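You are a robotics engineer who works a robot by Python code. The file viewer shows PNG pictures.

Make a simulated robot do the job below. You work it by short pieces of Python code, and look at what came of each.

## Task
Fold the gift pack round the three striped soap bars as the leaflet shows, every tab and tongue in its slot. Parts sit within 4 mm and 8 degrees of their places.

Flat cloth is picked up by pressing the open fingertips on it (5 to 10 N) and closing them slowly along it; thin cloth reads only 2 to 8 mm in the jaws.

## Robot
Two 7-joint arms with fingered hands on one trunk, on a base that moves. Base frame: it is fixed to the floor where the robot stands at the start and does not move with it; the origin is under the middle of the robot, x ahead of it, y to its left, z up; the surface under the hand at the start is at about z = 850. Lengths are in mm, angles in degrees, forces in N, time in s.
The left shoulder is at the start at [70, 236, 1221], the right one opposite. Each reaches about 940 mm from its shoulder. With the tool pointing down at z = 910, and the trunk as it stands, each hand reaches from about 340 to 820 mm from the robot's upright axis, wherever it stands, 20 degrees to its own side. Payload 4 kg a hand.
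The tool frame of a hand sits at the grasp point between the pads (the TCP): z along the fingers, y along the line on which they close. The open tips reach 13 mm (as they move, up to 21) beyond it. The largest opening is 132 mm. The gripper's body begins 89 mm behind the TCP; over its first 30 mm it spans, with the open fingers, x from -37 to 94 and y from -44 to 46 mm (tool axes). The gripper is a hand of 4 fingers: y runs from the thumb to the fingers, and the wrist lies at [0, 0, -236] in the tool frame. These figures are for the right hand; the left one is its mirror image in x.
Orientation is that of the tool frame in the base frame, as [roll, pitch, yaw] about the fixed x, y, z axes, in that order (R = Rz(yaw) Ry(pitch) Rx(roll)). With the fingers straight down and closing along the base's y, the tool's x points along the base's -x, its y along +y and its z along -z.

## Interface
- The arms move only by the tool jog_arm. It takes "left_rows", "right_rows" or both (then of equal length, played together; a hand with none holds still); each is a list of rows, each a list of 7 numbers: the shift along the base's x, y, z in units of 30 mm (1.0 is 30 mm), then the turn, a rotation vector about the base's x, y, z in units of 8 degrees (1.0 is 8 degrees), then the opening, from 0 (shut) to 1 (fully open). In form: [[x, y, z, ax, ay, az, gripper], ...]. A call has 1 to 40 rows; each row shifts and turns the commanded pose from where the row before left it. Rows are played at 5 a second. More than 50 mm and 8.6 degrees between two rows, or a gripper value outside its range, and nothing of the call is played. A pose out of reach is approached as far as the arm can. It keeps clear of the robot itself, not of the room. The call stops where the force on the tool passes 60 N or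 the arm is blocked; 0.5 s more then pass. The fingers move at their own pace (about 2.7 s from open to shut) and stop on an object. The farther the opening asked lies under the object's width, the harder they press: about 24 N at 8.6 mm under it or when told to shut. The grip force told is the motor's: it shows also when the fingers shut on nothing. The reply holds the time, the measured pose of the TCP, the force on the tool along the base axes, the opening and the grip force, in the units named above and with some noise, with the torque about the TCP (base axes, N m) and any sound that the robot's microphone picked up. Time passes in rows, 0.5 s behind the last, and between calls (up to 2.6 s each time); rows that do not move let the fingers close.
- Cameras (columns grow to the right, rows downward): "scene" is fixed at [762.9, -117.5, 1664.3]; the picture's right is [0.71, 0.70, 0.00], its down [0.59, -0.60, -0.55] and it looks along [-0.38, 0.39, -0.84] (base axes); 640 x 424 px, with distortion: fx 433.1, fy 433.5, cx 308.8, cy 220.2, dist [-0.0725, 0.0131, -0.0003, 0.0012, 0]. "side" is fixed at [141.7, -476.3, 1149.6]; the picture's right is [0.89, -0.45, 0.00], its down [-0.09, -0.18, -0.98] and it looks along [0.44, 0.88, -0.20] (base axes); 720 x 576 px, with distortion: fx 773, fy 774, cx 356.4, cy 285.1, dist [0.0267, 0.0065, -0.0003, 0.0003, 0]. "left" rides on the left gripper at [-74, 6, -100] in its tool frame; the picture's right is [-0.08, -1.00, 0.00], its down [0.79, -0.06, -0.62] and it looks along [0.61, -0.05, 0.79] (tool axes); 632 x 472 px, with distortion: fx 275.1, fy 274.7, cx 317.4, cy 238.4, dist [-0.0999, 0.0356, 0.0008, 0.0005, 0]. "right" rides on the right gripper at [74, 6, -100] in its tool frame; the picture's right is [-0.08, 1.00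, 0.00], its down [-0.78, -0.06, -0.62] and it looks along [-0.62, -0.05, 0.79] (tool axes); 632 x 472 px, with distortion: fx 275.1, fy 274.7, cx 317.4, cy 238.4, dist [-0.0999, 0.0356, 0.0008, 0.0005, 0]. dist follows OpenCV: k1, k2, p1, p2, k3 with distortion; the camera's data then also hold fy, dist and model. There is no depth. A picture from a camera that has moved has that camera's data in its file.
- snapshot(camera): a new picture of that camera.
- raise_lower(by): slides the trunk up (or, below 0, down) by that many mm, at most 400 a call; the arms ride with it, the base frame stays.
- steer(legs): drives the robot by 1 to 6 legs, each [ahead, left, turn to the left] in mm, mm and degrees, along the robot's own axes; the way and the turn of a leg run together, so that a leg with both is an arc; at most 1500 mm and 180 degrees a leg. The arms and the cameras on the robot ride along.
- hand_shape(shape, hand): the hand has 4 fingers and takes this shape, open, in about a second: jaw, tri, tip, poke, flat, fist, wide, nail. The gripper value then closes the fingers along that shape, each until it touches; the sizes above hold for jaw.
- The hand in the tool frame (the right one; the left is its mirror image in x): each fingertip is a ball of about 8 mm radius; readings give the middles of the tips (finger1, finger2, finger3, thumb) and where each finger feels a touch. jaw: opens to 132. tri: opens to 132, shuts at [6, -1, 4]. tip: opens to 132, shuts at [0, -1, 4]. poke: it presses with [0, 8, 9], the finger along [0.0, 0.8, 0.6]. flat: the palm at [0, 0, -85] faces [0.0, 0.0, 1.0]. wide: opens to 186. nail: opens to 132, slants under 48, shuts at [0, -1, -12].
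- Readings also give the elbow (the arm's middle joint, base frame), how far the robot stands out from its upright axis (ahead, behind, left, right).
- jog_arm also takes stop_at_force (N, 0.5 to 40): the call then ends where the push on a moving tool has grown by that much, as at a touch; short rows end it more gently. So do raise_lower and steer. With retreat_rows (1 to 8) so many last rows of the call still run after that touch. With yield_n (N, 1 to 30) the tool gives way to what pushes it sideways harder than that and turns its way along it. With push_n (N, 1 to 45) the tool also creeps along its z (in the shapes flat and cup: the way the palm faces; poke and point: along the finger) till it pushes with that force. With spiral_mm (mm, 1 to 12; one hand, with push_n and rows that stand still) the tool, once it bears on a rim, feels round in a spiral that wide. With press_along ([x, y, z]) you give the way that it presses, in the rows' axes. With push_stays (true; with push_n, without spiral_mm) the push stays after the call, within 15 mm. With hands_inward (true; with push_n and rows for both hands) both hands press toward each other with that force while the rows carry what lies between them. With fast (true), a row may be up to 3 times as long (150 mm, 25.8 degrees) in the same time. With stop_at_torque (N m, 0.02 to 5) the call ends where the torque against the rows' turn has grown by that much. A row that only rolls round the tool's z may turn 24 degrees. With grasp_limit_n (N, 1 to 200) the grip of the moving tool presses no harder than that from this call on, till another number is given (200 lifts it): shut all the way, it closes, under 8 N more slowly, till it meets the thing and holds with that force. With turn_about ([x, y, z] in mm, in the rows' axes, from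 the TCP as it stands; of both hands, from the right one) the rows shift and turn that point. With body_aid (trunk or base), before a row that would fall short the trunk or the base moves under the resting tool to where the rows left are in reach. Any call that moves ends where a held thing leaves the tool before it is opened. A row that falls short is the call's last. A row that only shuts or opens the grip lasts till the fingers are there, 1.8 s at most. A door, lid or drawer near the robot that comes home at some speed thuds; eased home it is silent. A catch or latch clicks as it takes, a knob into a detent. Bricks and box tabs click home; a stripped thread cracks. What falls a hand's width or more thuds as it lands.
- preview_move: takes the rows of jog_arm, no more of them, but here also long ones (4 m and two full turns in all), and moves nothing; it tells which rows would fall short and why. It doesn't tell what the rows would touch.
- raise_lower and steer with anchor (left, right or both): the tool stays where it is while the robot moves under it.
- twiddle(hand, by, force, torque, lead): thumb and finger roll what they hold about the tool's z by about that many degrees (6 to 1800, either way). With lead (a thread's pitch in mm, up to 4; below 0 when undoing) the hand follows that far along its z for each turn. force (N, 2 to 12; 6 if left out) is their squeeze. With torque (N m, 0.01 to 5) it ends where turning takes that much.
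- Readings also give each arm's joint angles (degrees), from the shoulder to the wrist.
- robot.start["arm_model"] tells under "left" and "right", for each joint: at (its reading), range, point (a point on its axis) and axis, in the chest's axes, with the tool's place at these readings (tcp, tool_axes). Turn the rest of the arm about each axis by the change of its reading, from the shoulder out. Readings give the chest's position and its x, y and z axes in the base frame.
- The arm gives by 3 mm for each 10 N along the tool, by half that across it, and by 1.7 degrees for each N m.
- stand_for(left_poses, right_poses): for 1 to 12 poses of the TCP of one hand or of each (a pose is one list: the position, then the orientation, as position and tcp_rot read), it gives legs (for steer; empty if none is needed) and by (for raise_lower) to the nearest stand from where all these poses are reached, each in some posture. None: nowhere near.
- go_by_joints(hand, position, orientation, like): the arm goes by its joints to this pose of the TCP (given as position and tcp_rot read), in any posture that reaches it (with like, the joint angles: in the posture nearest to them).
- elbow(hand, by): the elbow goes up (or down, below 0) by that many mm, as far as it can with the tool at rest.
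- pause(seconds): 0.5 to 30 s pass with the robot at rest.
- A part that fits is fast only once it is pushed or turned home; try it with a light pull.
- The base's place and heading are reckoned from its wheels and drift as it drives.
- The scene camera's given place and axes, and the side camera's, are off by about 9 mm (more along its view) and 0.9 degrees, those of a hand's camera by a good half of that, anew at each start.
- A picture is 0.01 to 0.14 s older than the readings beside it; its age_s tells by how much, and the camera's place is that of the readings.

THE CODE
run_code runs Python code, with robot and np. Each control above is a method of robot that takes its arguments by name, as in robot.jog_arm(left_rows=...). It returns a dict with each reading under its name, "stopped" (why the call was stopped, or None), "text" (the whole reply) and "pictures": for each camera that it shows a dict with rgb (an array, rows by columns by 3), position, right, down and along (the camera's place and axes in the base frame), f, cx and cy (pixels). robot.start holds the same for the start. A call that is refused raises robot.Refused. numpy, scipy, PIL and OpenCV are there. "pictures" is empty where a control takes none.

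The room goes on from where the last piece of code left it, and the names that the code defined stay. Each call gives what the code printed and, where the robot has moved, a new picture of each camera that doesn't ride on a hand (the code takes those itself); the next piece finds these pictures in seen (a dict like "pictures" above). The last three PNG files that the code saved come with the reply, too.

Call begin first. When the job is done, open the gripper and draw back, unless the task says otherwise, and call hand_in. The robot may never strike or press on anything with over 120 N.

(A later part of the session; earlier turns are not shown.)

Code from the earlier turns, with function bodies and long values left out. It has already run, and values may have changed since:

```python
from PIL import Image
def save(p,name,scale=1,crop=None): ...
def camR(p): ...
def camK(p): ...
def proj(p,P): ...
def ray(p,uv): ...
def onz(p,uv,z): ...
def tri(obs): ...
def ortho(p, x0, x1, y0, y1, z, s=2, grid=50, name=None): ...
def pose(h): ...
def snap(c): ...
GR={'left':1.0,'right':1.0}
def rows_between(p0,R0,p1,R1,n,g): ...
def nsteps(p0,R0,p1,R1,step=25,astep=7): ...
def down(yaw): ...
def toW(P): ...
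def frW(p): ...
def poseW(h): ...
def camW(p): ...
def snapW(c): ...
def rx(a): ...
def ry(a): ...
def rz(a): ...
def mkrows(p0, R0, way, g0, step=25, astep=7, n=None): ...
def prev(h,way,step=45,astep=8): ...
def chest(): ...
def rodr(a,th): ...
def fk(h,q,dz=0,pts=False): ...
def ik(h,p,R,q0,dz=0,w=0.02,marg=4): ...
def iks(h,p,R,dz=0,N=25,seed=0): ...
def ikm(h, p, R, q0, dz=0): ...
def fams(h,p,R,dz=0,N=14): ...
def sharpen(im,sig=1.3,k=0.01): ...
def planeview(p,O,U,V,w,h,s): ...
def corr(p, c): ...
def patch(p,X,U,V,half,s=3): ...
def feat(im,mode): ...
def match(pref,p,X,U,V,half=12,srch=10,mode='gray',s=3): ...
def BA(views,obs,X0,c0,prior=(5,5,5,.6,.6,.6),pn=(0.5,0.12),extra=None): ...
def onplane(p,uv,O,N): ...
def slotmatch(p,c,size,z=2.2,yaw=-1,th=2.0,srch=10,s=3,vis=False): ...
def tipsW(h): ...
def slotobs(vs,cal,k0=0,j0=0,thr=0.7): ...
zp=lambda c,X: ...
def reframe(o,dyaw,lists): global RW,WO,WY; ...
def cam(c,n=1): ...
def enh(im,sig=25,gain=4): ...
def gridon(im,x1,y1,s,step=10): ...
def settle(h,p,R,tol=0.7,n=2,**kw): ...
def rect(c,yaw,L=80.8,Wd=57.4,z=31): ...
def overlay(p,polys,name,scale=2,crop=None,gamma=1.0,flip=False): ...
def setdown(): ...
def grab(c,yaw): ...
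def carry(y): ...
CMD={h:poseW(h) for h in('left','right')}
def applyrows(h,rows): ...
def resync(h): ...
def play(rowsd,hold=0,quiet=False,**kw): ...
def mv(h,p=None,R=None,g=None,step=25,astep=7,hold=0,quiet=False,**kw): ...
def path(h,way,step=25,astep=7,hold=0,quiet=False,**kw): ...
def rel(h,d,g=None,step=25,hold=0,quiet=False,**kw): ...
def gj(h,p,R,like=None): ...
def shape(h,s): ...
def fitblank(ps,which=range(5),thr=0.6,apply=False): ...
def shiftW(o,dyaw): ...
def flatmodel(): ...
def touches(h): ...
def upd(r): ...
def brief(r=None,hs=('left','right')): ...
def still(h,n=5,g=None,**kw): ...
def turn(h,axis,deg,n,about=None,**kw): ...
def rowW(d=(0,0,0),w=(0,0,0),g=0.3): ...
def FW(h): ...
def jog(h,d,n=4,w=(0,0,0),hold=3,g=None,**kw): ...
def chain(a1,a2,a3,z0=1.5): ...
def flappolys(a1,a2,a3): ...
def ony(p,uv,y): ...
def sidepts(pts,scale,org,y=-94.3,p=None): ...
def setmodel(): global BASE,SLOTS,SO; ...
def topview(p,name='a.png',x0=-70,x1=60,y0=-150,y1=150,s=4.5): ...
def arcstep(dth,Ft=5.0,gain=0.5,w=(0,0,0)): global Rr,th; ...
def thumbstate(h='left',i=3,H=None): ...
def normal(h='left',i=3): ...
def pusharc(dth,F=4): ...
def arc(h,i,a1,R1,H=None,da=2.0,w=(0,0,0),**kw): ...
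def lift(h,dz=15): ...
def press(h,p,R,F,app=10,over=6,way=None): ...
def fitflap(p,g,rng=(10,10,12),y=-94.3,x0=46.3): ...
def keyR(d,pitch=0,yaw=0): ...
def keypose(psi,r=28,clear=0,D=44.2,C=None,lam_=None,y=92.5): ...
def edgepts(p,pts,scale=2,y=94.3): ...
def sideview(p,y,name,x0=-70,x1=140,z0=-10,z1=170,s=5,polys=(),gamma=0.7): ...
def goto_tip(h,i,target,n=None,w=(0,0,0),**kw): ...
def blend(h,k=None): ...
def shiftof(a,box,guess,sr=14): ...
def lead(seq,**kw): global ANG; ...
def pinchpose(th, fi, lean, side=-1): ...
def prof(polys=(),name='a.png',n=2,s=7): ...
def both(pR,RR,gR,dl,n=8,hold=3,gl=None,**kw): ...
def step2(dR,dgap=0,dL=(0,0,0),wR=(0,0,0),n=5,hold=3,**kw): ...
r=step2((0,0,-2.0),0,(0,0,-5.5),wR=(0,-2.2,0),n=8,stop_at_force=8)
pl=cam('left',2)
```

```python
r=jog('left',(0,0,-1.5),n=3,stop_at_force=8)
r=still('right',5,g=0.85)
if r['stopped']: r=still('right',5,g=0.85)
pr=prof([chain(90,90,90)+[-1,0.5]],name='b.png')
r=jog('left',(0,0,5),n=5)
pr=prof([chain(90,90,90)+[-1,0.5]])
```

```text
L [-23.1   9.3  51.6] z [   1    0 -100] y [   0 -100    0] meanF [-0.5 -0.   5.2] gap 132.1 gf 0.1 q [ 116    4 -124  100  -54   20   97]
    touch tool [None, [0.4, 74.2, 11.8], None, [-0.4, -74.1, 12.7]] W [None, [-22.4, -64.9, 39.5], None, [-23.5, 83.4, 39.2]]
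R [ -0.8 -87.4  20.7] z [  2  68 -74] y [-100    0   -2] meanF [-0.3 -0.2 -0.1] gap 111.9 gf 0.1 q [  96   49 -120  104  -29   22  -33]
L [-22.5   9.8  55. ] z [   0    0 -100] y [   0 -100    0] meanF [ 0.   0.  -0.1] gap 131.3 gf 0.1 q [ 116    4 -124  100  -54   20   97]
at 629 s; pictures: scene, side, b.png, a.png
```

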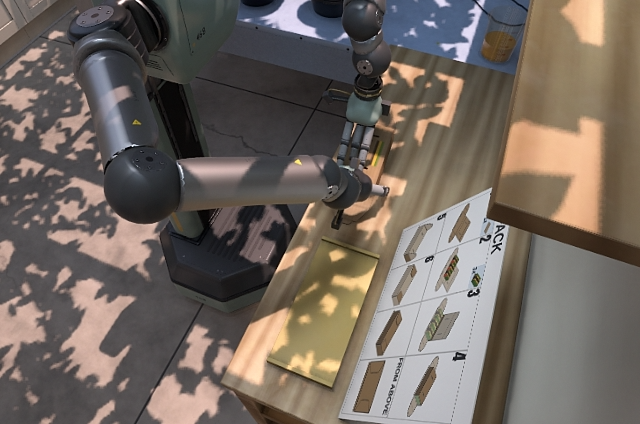

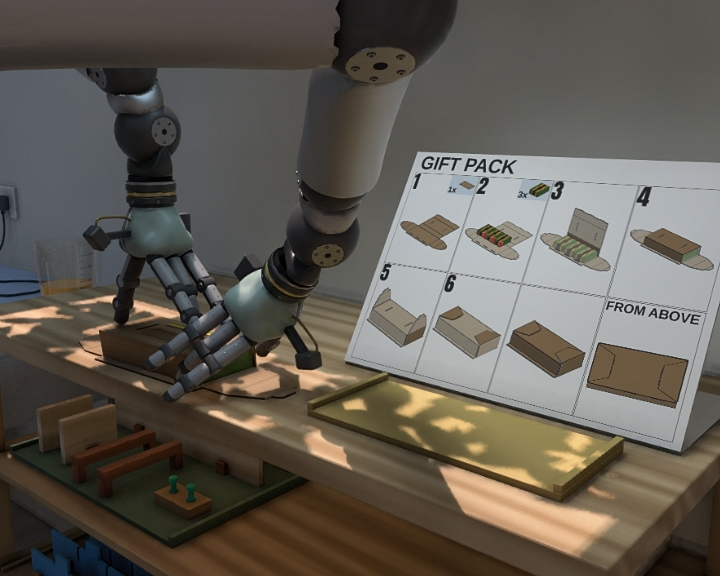

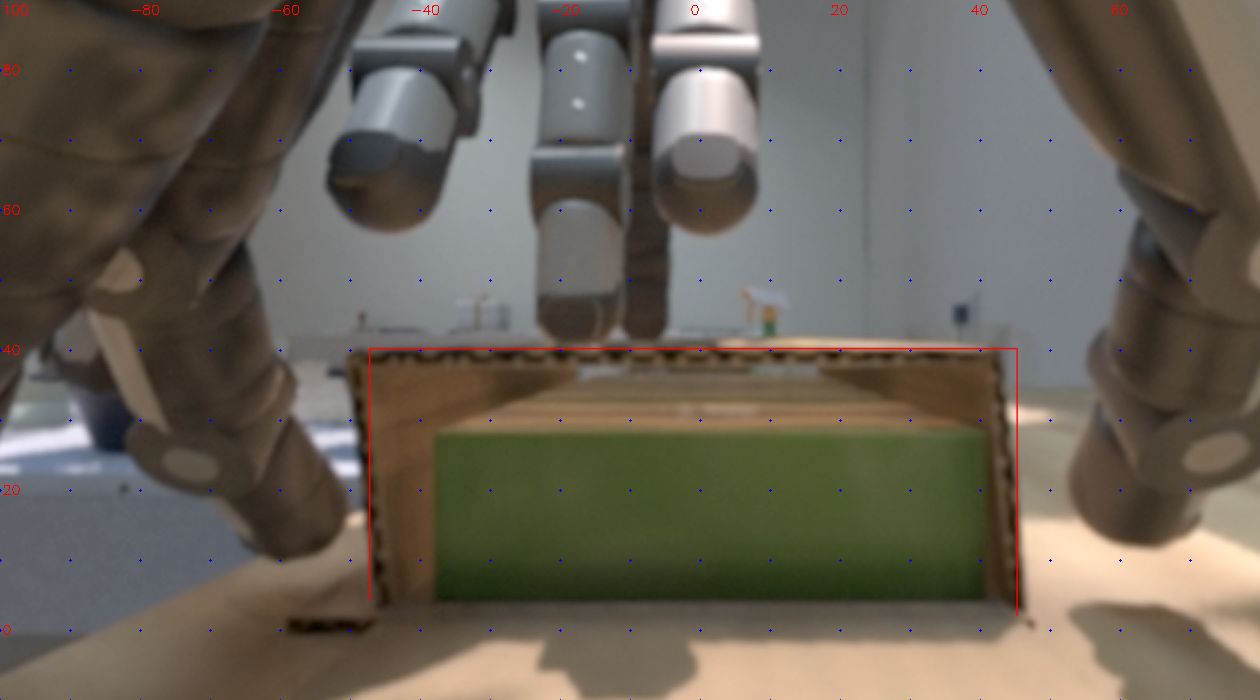

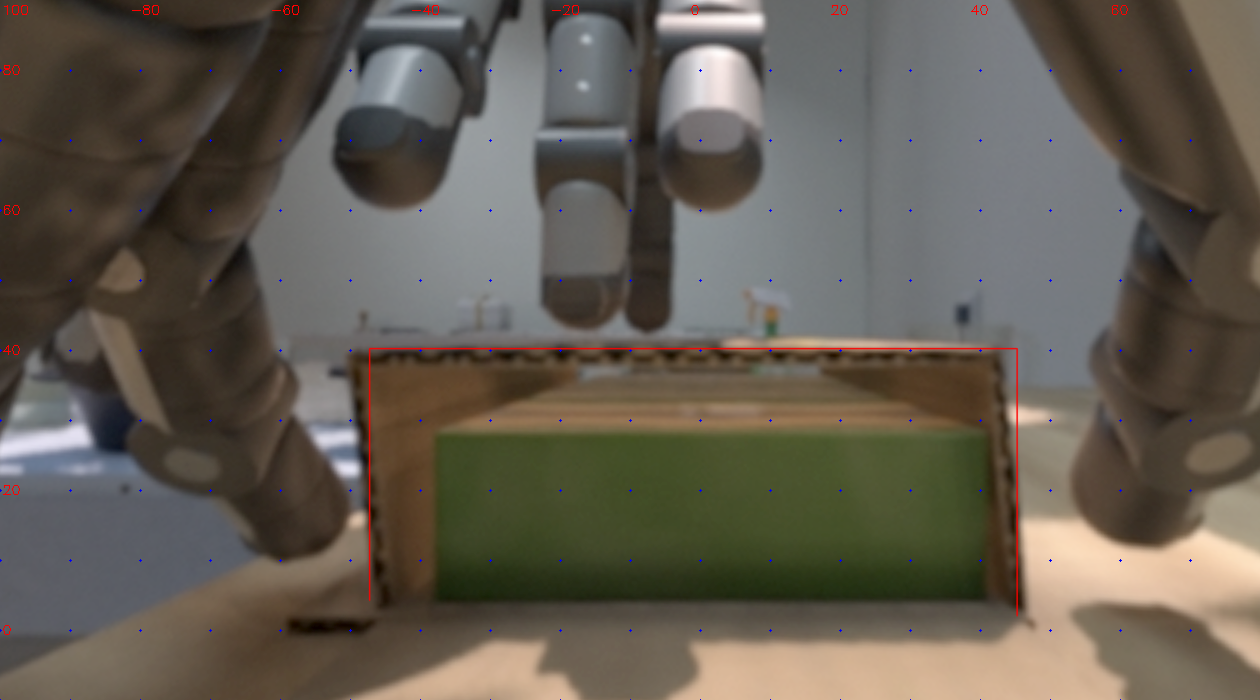

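```python
r=jog('left',(0,0,-8),n=8,stop_at_force=8,hold=3)
for i in range(3):
    r=jog('left',(2,0,0),n=3,hold=3)
pr=prof([chain(90,90,90)+[-0.3,0]])
```

```text
L [-21.9   9.2  52.6] z [   0    0 -100] y [   0 -100    0] F [-0.8  0.9  3.1] gap 132.0 gf 0.1 q [ 116    4 -124  100  -54   20   97]
    touch tool [None, [0.7, 74.6, 11.6], None, [0.6, -75.8, 12.0]] W [None, [-21.0, -65.4, 41.0], None, [-21.4, 85.0, 40.6]]
STOPPED stopped in row 9 (left hand): the force on the tool changed by as much as was asked; the commanded pose now li
L [-19.9   9.8  52.5] z [   0    0 -100] y [   0 -100    0] meanF [-1.3  0.   2.5] gap 132.0 gf 0.0 q [ 116    4 -124  100  -54   20   96]
    touch tool [None, [-0.2, 74.5, 11.9], None, [-0.5, -75.8, 11.7]] W [None, [-19.9, -64.7, 40.6], None, [-20.5, 85.6, 40.8]]
L [-19.   10.2  50.9] z [   0    0 -100] y [   0 -100    0] meanF [-1.6 -0.5  3.4] gap 132.1 gf 0.0 q [ 116    4 -124   99  -54   20   96]
    touch tool [None, [-0.4, 74.4, 12.3], None, [0.0, -75.9, 12.3]] W [None, [-19.2, -64.2, 38.6], None, [-19.2, 86.1, 38.6]]
L [-16.   10.1  52.6] z [   0    0 -100] y [   0 -100    0] meanF [-1.2  0.1  2.7] gap 132.1 gf 0.0 q [ 115    4 -124   99  -54   20   96]
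    touch tool [None, [0.8, 73.6, 11.7], None, [0.5, -76.0, 12.2]] W [None, [-15.2, -63.6, 41.0], None, [-15.5, 86.0, 40.3]]
at 636 s; pictures: scene, side, a.png
```

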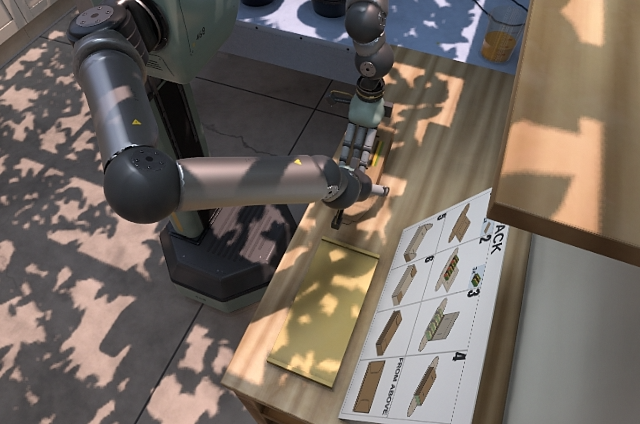

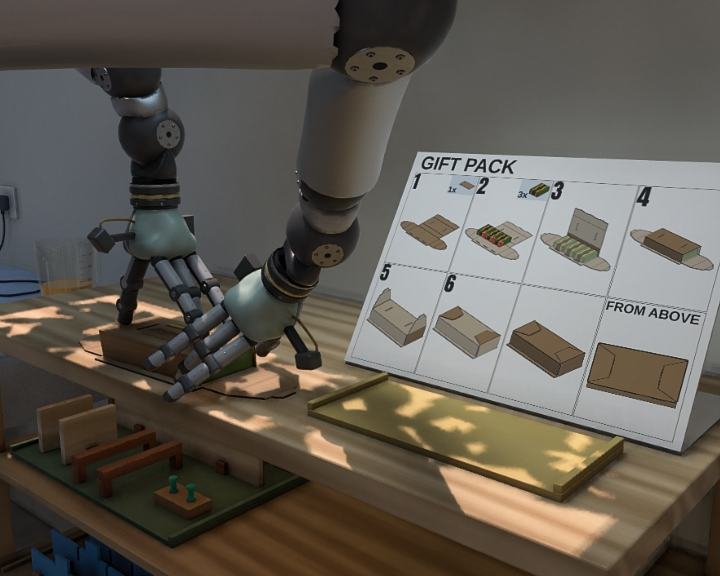

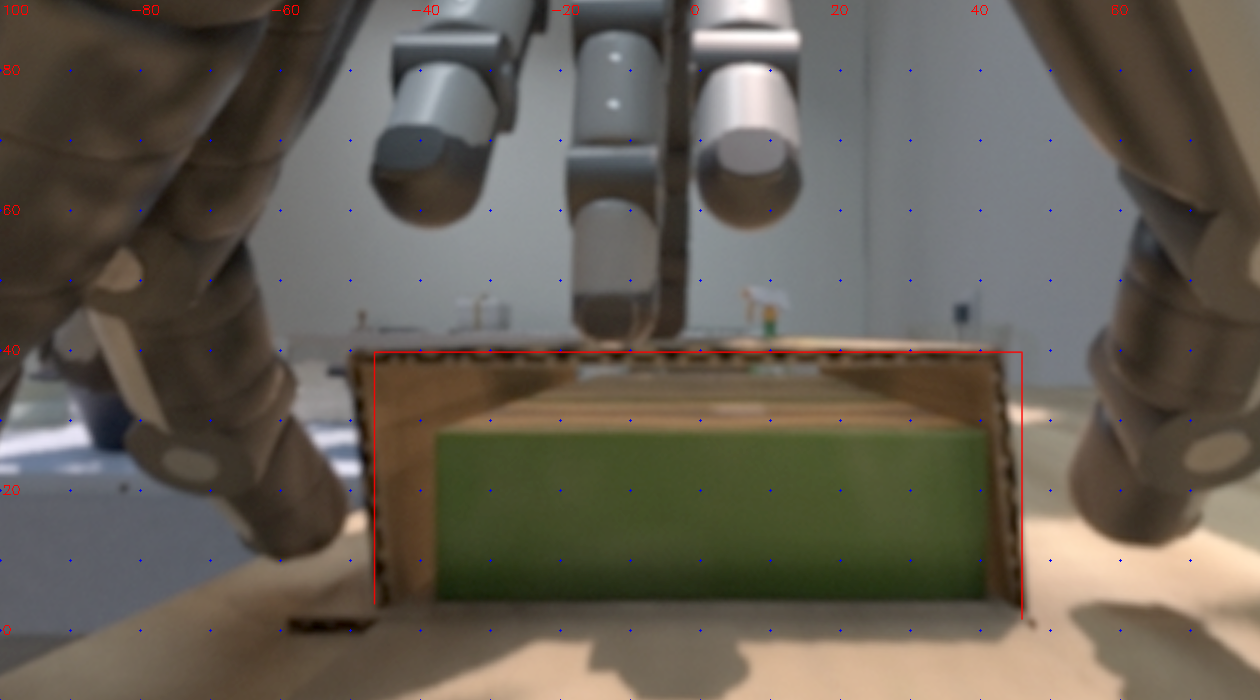

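```python
r=jog('left',(0,0,-2.7),n=4,hold=3)
for i in range(3):
    r=jog('left',(1.7,0,0),n=3,hold=3)
pr=prof([chain(90,90,90)+[-0.3,0]])
```

```text
L [-16.3  10.5  52. ] z [   0    0 -100] y [   0 -100    0] meanF [-1.6  0.9  7. ] gap 131.5 gf 0.0 q [ 115    4 -124   99  -54   20   96]
    touch tool [None, [0.2, 73.8, 11.1], None, [-0.1, -76.5, 11.4]] W [None, [-15.9, -63.3, 41.0], None, [-16.5, 87.0, 40.5]]
L [-16.   10.7  50.6] z [   0    1 -100] y [   0 -100   -1] meanF [-3.5  1.1  8.2] gap 131.6 gf 0.1 q [ 115    4 -125   98  -54   20   96]
    touch tool [None, [-0.1, 75.6, 10.9], None, [-0.1, -75.1, 11.7]] W [None, [-16.1, -64.8, 39.3], None, [-16.1, 85.9, 39.3]]
L [-15.1   9.9  51.3] z [   0    0 -100] y [   0 -100    0] meanF [-4.1  2.3 10.2] gap 131.4 gf 0.0 q [ 115    4 -125   98  -54   20   95]
    touch tool [None, [-1.0, 73.7, 11.0], None, [0.2, -75.1, 11.5]] W [None, [-16.1, -63.8, 40.4], None, [-14.9, 85.0, 39.7]]
L [-13.7   9.7  51.7] z [   0    1 -100] y [   0 -100   -1] meanF [-4.8  1.5  9.2] gap 132.0 gf 0.1 q [ 115    4 -125   98  -54   21   95]
    touch tool [None, [-0.3, 74.5, 11.8], None, [0.8, -74.0, 12.3]] W [None, [-13.8, -64.8, 39.5], None, [-13.0, 83.7, 39.8]]
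at 642 s; pictures: scene, side, a.png
```

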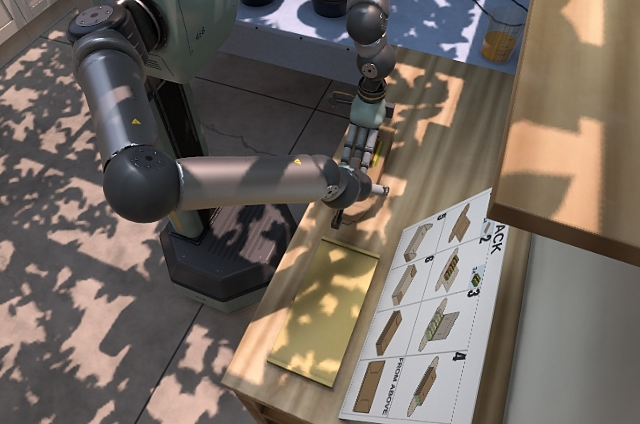

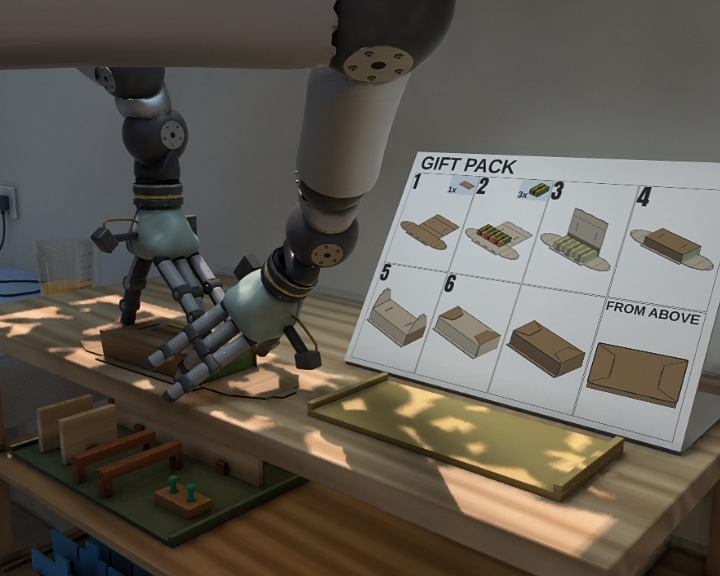

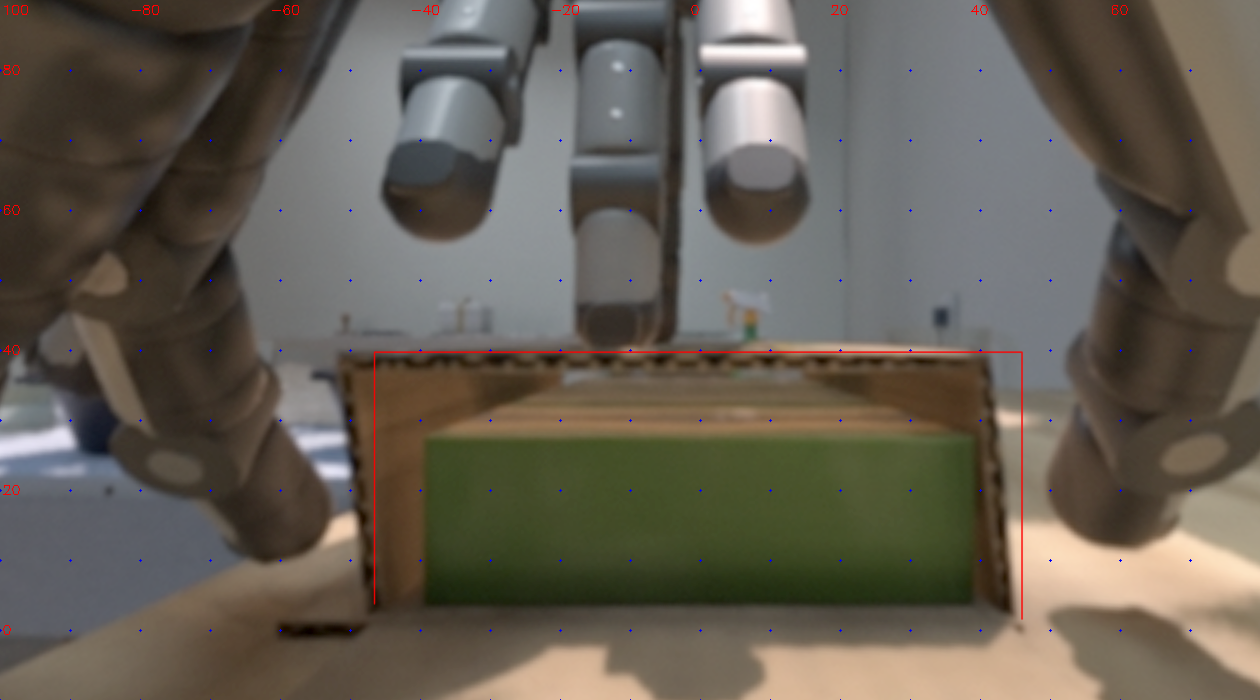

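```python
r=jog('left',(-2.5,0,2.3),n=4,hold=3)
pp,RR,gg=pinchpose((62,-83,10.8),(-65,-83,35),42)
r=mv('right',pp,RR,step=4,astep=2,stop_at_force=2,hold=2)
print(tipsW('right').round(1))
def wallang(pr,y=-94.3):
    s=7; im=planeview(pr,np.array([-100,y,90.]),np.array([1.,0,0]),np.array([0,0,-1.]),180,100,s).astype(float).mean(2)
    return im
pr=prof([chain(90,90,90)+[-0.3,0]])
```

```text
L [-14.2   9.4  52.1] z [   0    0 -100] y [   0 -100    0] meanF [-0.4 -0.2  5. ] gap 131.3 gf 0.0 q [ 115    4 -124   98  -54   20   95]
    touch tool [None, [0.1, 73.7, 12.5], None, [0.2, -74.9, 12.1]] W [None, [-14.1, -64.3, 39.5], None, [-14.0, 84.3, 40.1]]
R [ -2.6 -86.4  28. ] z [-14  68 -72] y [-98   0  19] meanF [-0.1 -0.   0.3] gap 111.9 gf 0.0 q [  96   45 -118   97  -35   34  -27]
[[-104.7 -110.9   41.2]
 [ -65.7  -82.9   36.4]
 [ -94.6  -73.8   67.9]
 [  61.7  -83.4   13.1]]
at 646 s; pictures: scene, side, a.png
```

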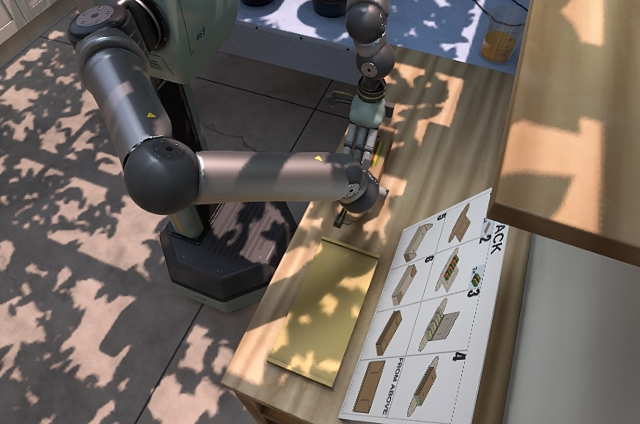

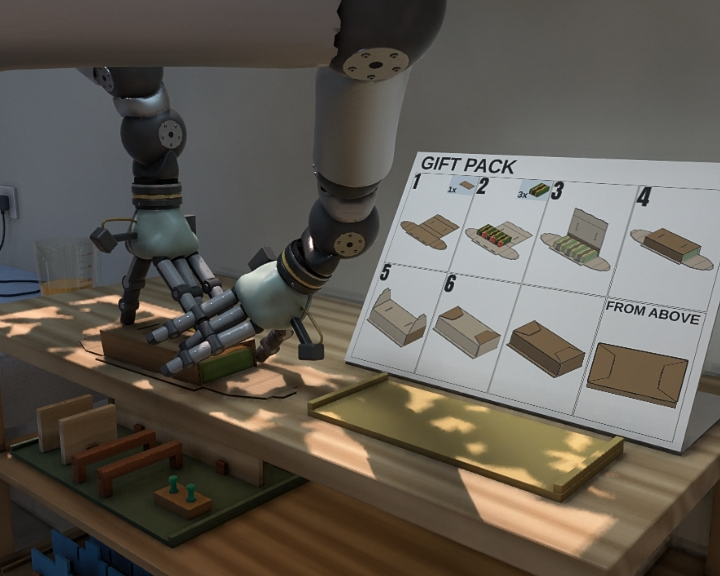

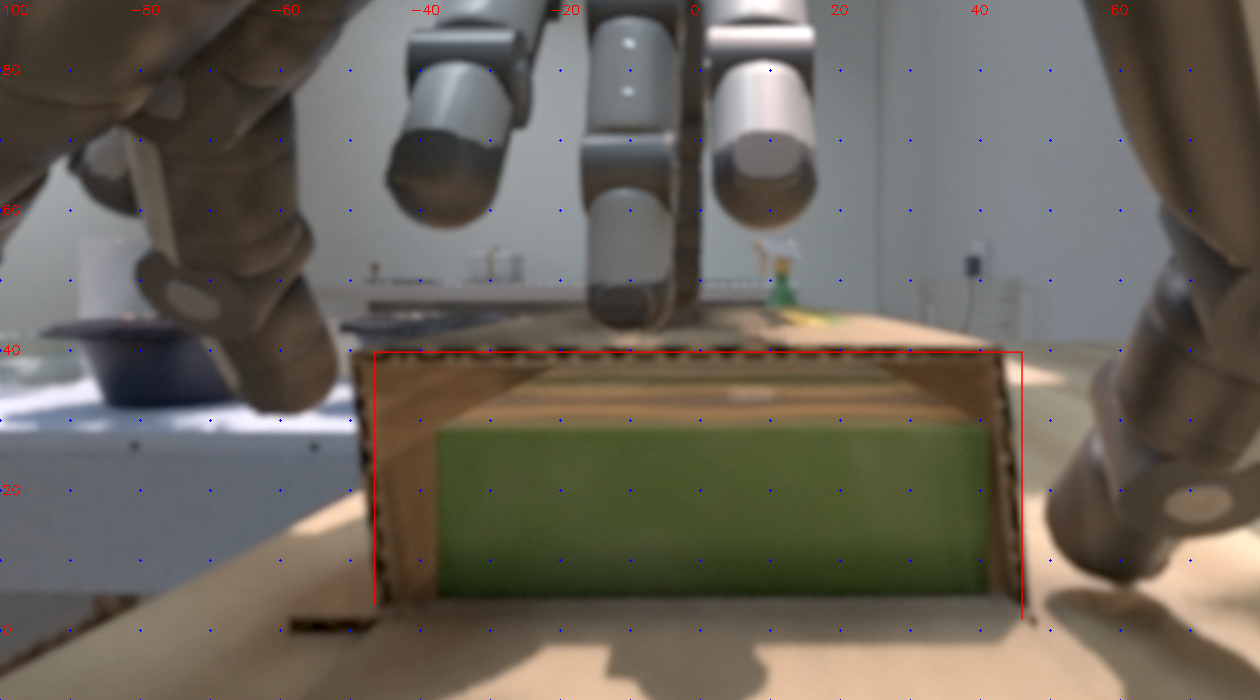

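```python
r=jog('right',(0.8,0,-1.5),n=2,hold=1,stop_at_force=2)
r=still('right',10,g=91/132,grasp_limit_n=7)
print(tipsW('right').round(1))
pr=prof([chain(90,90,90)+[-0.3,0]])
```

```text
R [ -1.3 -87.1  26.8] z [-14  68 -72] y [-98   0  19] F [-0.1  0.3  0.1] gap 111.9 gf 0.1 q [  96   45 -118   96  -35   34  -27]
STOPPED stopped in row 3 (right hand): the force on the tool changed by as much as was asked; the commanded pose now l
R [ -1.  -86.9  26.7] z [-14  68 -72] y [-98   0  19] meanF [-0.5 -0.1 -0.1] gap 94.7 gf 6.7 q [  96   45 -118   96  -35   34  -27]
    touch tool [None, [-0.6, 50.2, 3.6], None, [0.4, -48.9, 5.8]] W [None, [-50.7, -83.8, 33.9], None, [46.2, -83.5, 13.1]]
[[ -90.7 -104.4   28.4]
 [ -56.   -83.5   33.9]
 [ -86.2  -70.5   59.9]
 [  53.2  -84.1   13.4]]
at 650 s; pictures: scene, side, a.png
```

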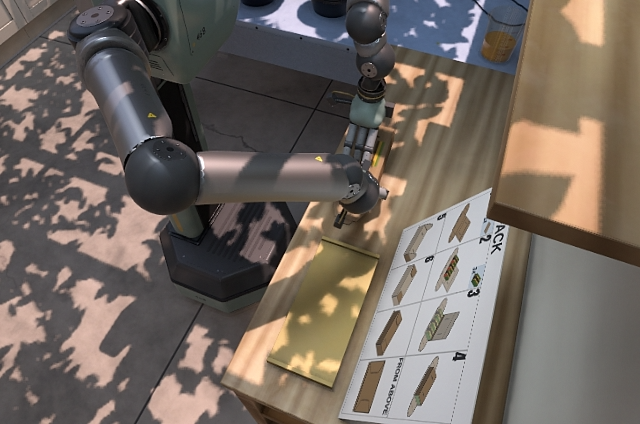

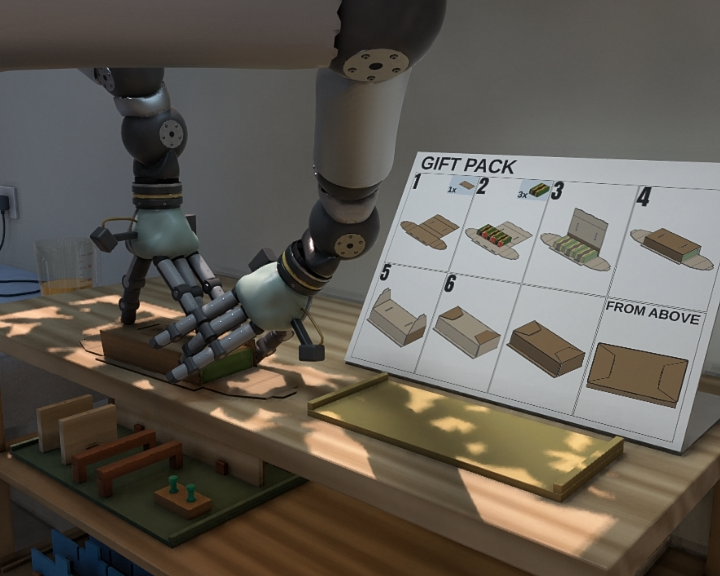

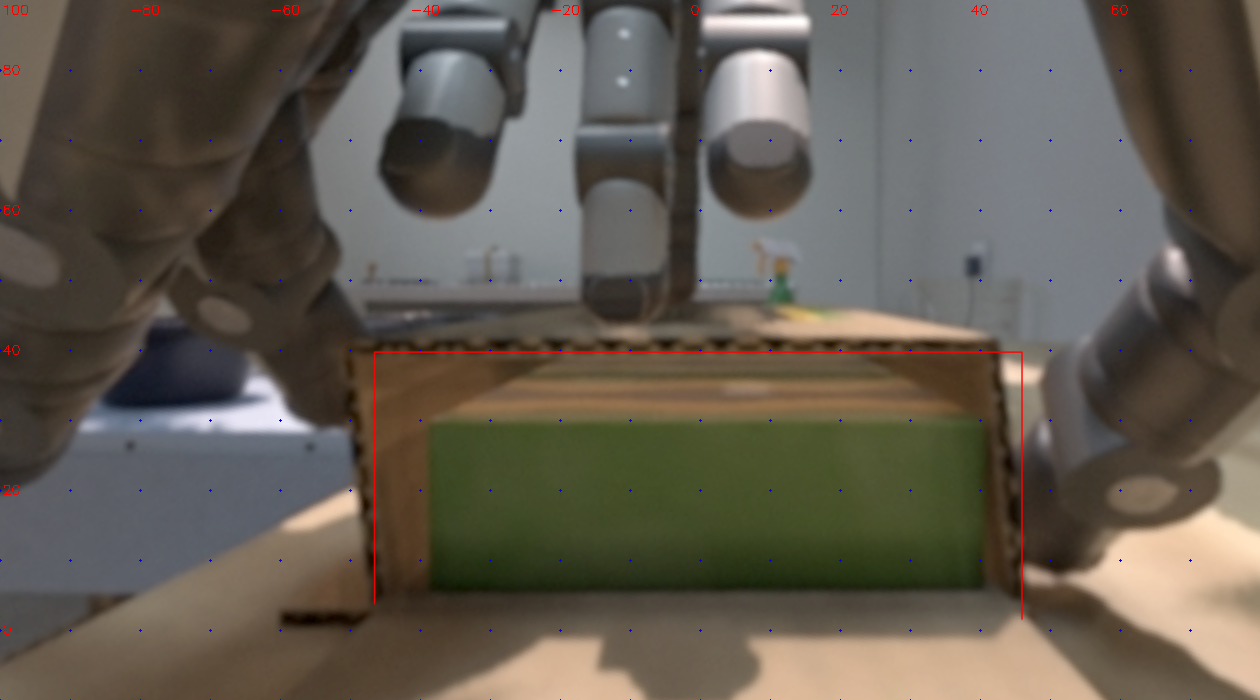

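```python
def walls(pr,y=-94.3,s=7):
    im=planeview(pr,np.array([-100,y,90.]),np.array([1.,0,0]),np.array([0,0,-1.]),180,100,s).astype(float)
    return im
A=walls(pr)
r=still('right',10,g=86/132,grasp_limit_n=14)
print(tipsW('right').round(1))
pr=prof([chain(90,90,90)+[-0.3,0]])
B=walls(pr)
Image.fromarray(np.clip(np.dstack([A.mean(2),B.mean(2),B.mean(2)])*1.8,0,255).astype(np.uint8)).save('b.png')
```

```text
R [ -0.7 -86.3  26.3] z [-14  68 -72] y [-98   0  19] meanF [-0.6  0.4 -0. ] gap 99.3 gf 14.2 q [  96   45 -118   96  -35   34  -27]
    touch tool [None, [-0.7, 49.6, 4.4], None, [0.7, -49.3, 5.2]] W [None, [-50.0, -82.7, 32.9], None, [46.9, -83.5, 12.8]]
[[ -90.5 -104.    28. ]
 [ -55.1  -82.1   33.3]
 [ -74.8  -67.5   53.6]
 [  53.4  -83.5   13. ]]
at 652 s; pictures: scene, side, a.png, b.png
```

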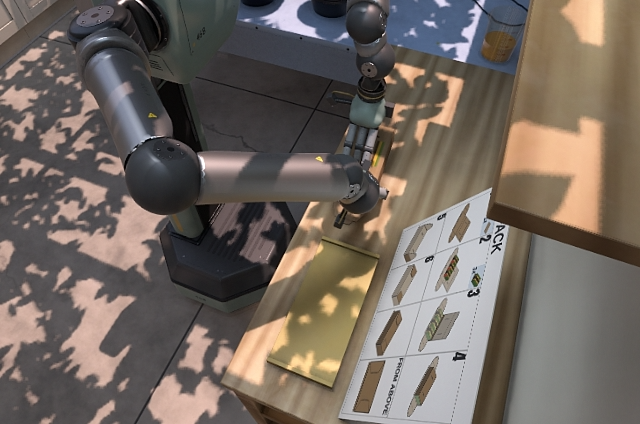

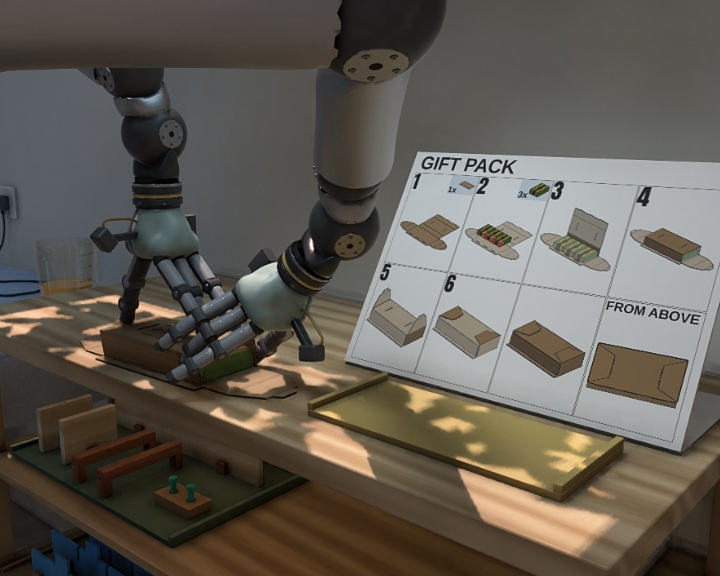

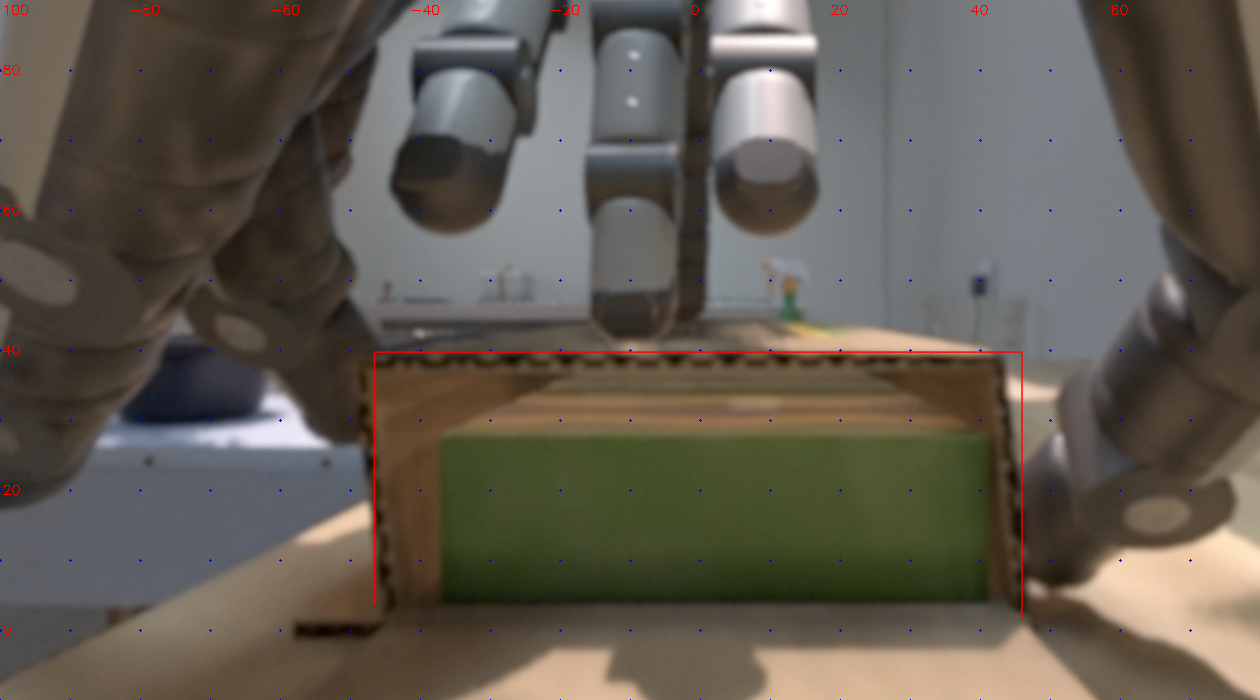

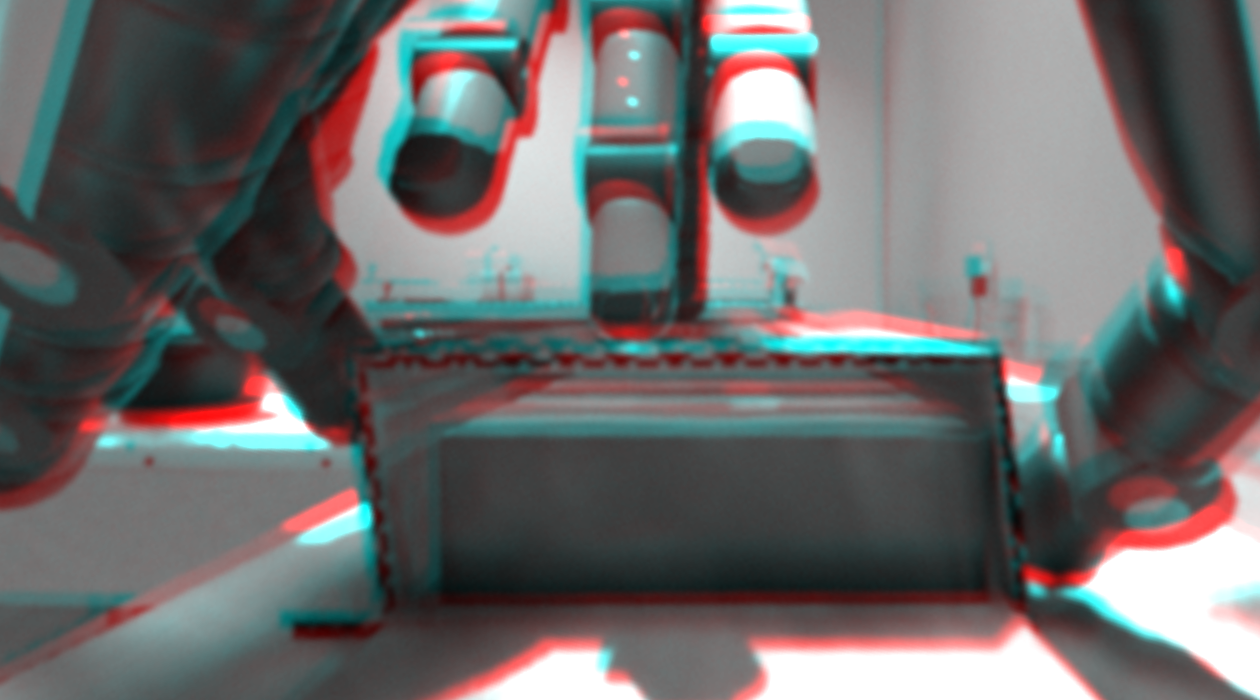

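```python
r=still('right',6,g=108/132)
if r['stopped']: r=still('right',6,g=108/132)
r=jog('right',(0,0,0.3),n=3,w=(0,3,0),hold=2)
print(tipsW('right').round(1))
r=still('right',10,g=90/132,grasp_limit_n=22)
print(tipsW('right').round(1))
pr=prof([chain(90,90,90)+[-0.3,0]])
```

```text
R [ -0.6 -86.7  26.8] z [-14  68 -72] y [-98   0  19] meanF [-0.2  0.3 -0.4] gap 107.4 gf 0.0 q [  96   45 -118   96  -35   34  -27]
R [ -0.4 -86.3  27.9] z [-17  68 -71] y [-97   0  23] meanF [-0.3  0.8  4.2] gap 107.3 gf 0.0 q [  95   44 -118   94  -36   37  -26]
    touch tool [None, None, None, [6.4, -69.5, 12.2]] W [None, None, None, [64.1, -82.7, -1.3]]
[[-102.  -111.    45.7]
 [ -60.9  -83.2   39. ]
 [ -92.7  -75.6   72.8]
 [  60.9  -83.9   11.3]]
R [ -0.7 -86.9  26.3] z [-17  68 -72] y [-97   0  23] meanF [ 0.1 -0.1  3.1] gap 100.2 gf 22.2 q [  95   44 -118   94  -36   37  -26]
    touch tool [None, [-0.6, 50.9, 3.6], None, [2.3, -51.1, 5.5]] W [None, [-50.7, -84.0, 35.8], None, [47.8, -84.9, 9.1]]
[[ -81.1 -101.1   26.1]
 [ -54.3  -83.5   34.4]
 [ -73.7  -67.3   56.8]
 [  52.8  -84.    10.9]]
at 659 s; pictures: scene, side, a.png
```

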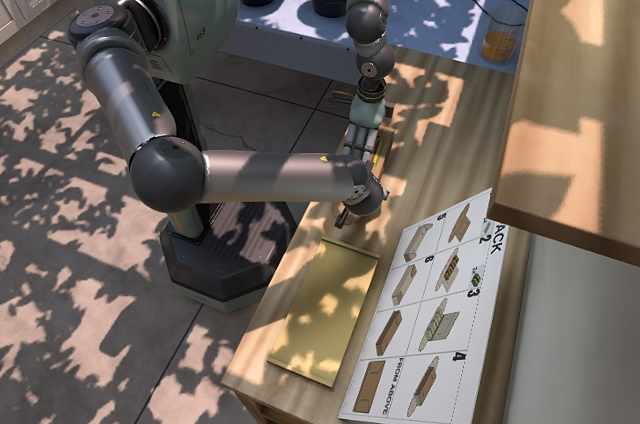

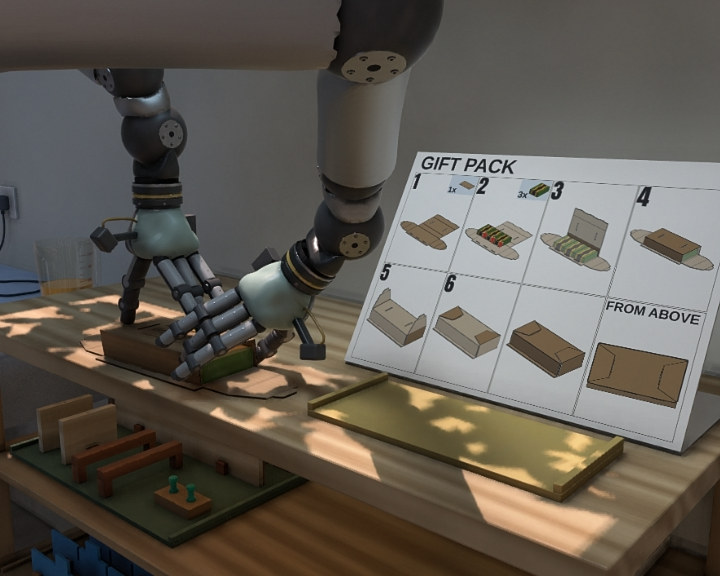

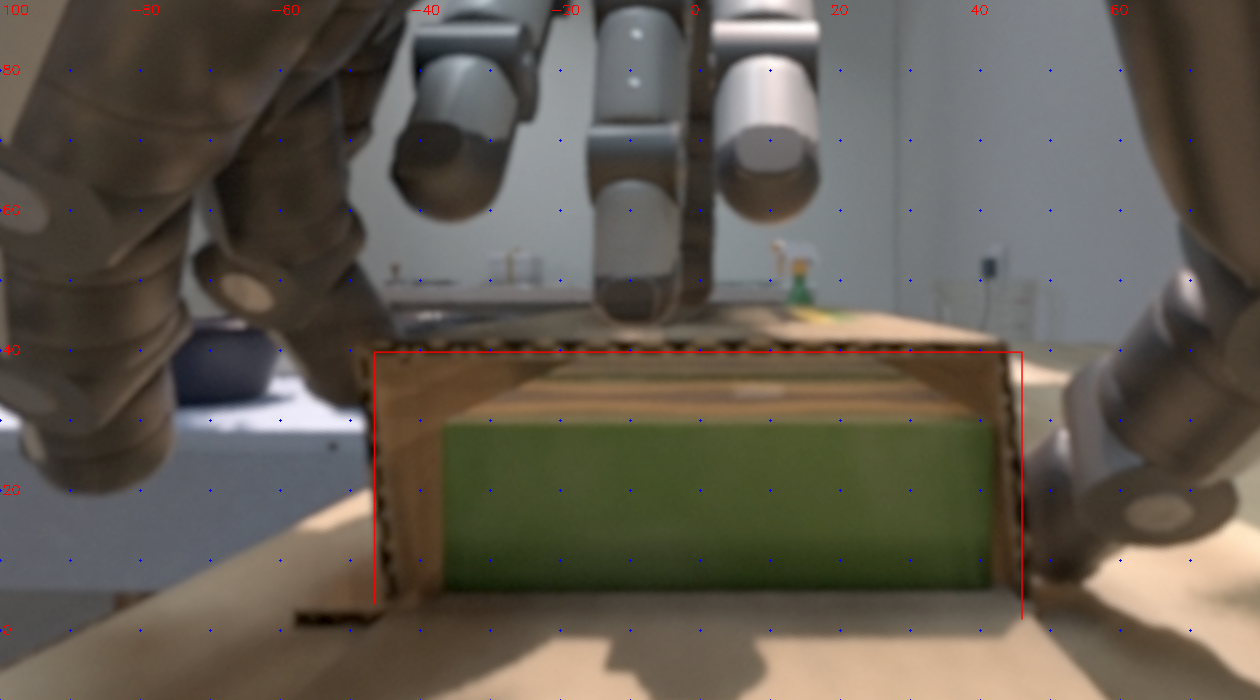

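```python
r=still('right',6,g=122/132,grasp_limit_n=10)
if r['stopped']: r=still('right',6,g=122/132)
p,R=CMD['right']; zt=R.as_matrix()[:,2]
r=mv('right',p+np.array([0,0,4]),R,step=4,quiet=True)
r=mv('right',p-45*zt+np.array([0,-10,10]),R,step=10)
r=jog('left',(0,0,50),n=6)
pr=cam('right',3); pl=cam('left',3)
save(pr,'a.png',2); save(pl,'b.png',2)
```

```text
R [ -0.1 -86.8  29.4] z [-16  68 -72] y [-97   0  22] meanF [-0.7  0.2  5.6] gap 123.4 gf 0.1 q [  96   44 -118   94  -36   37  -26]
    touch tool [None, None, None, [6.2, -84.1, 10.0]] W [None, None, None, [79.3, -84.8, -0.7]]
R [   6.6 -127.4   69.6] z [-17  68 -71] y [-97   1  24] F [-0.3 -0.1  0.3] gap 121.9 gf 0.1 q [ 101   47 -119   94  -41   43  -29]
L [-13.5  10.5 102. ] z [   0    1 -100] y [   0 -100   -1] meanF [-0.1 -0.2  0. ] gap 131.3 gf 0.0 q [ 120    5 -121   99  -58   25   95]
at 666 s; pictures: scene, side, a.png, b.png
```

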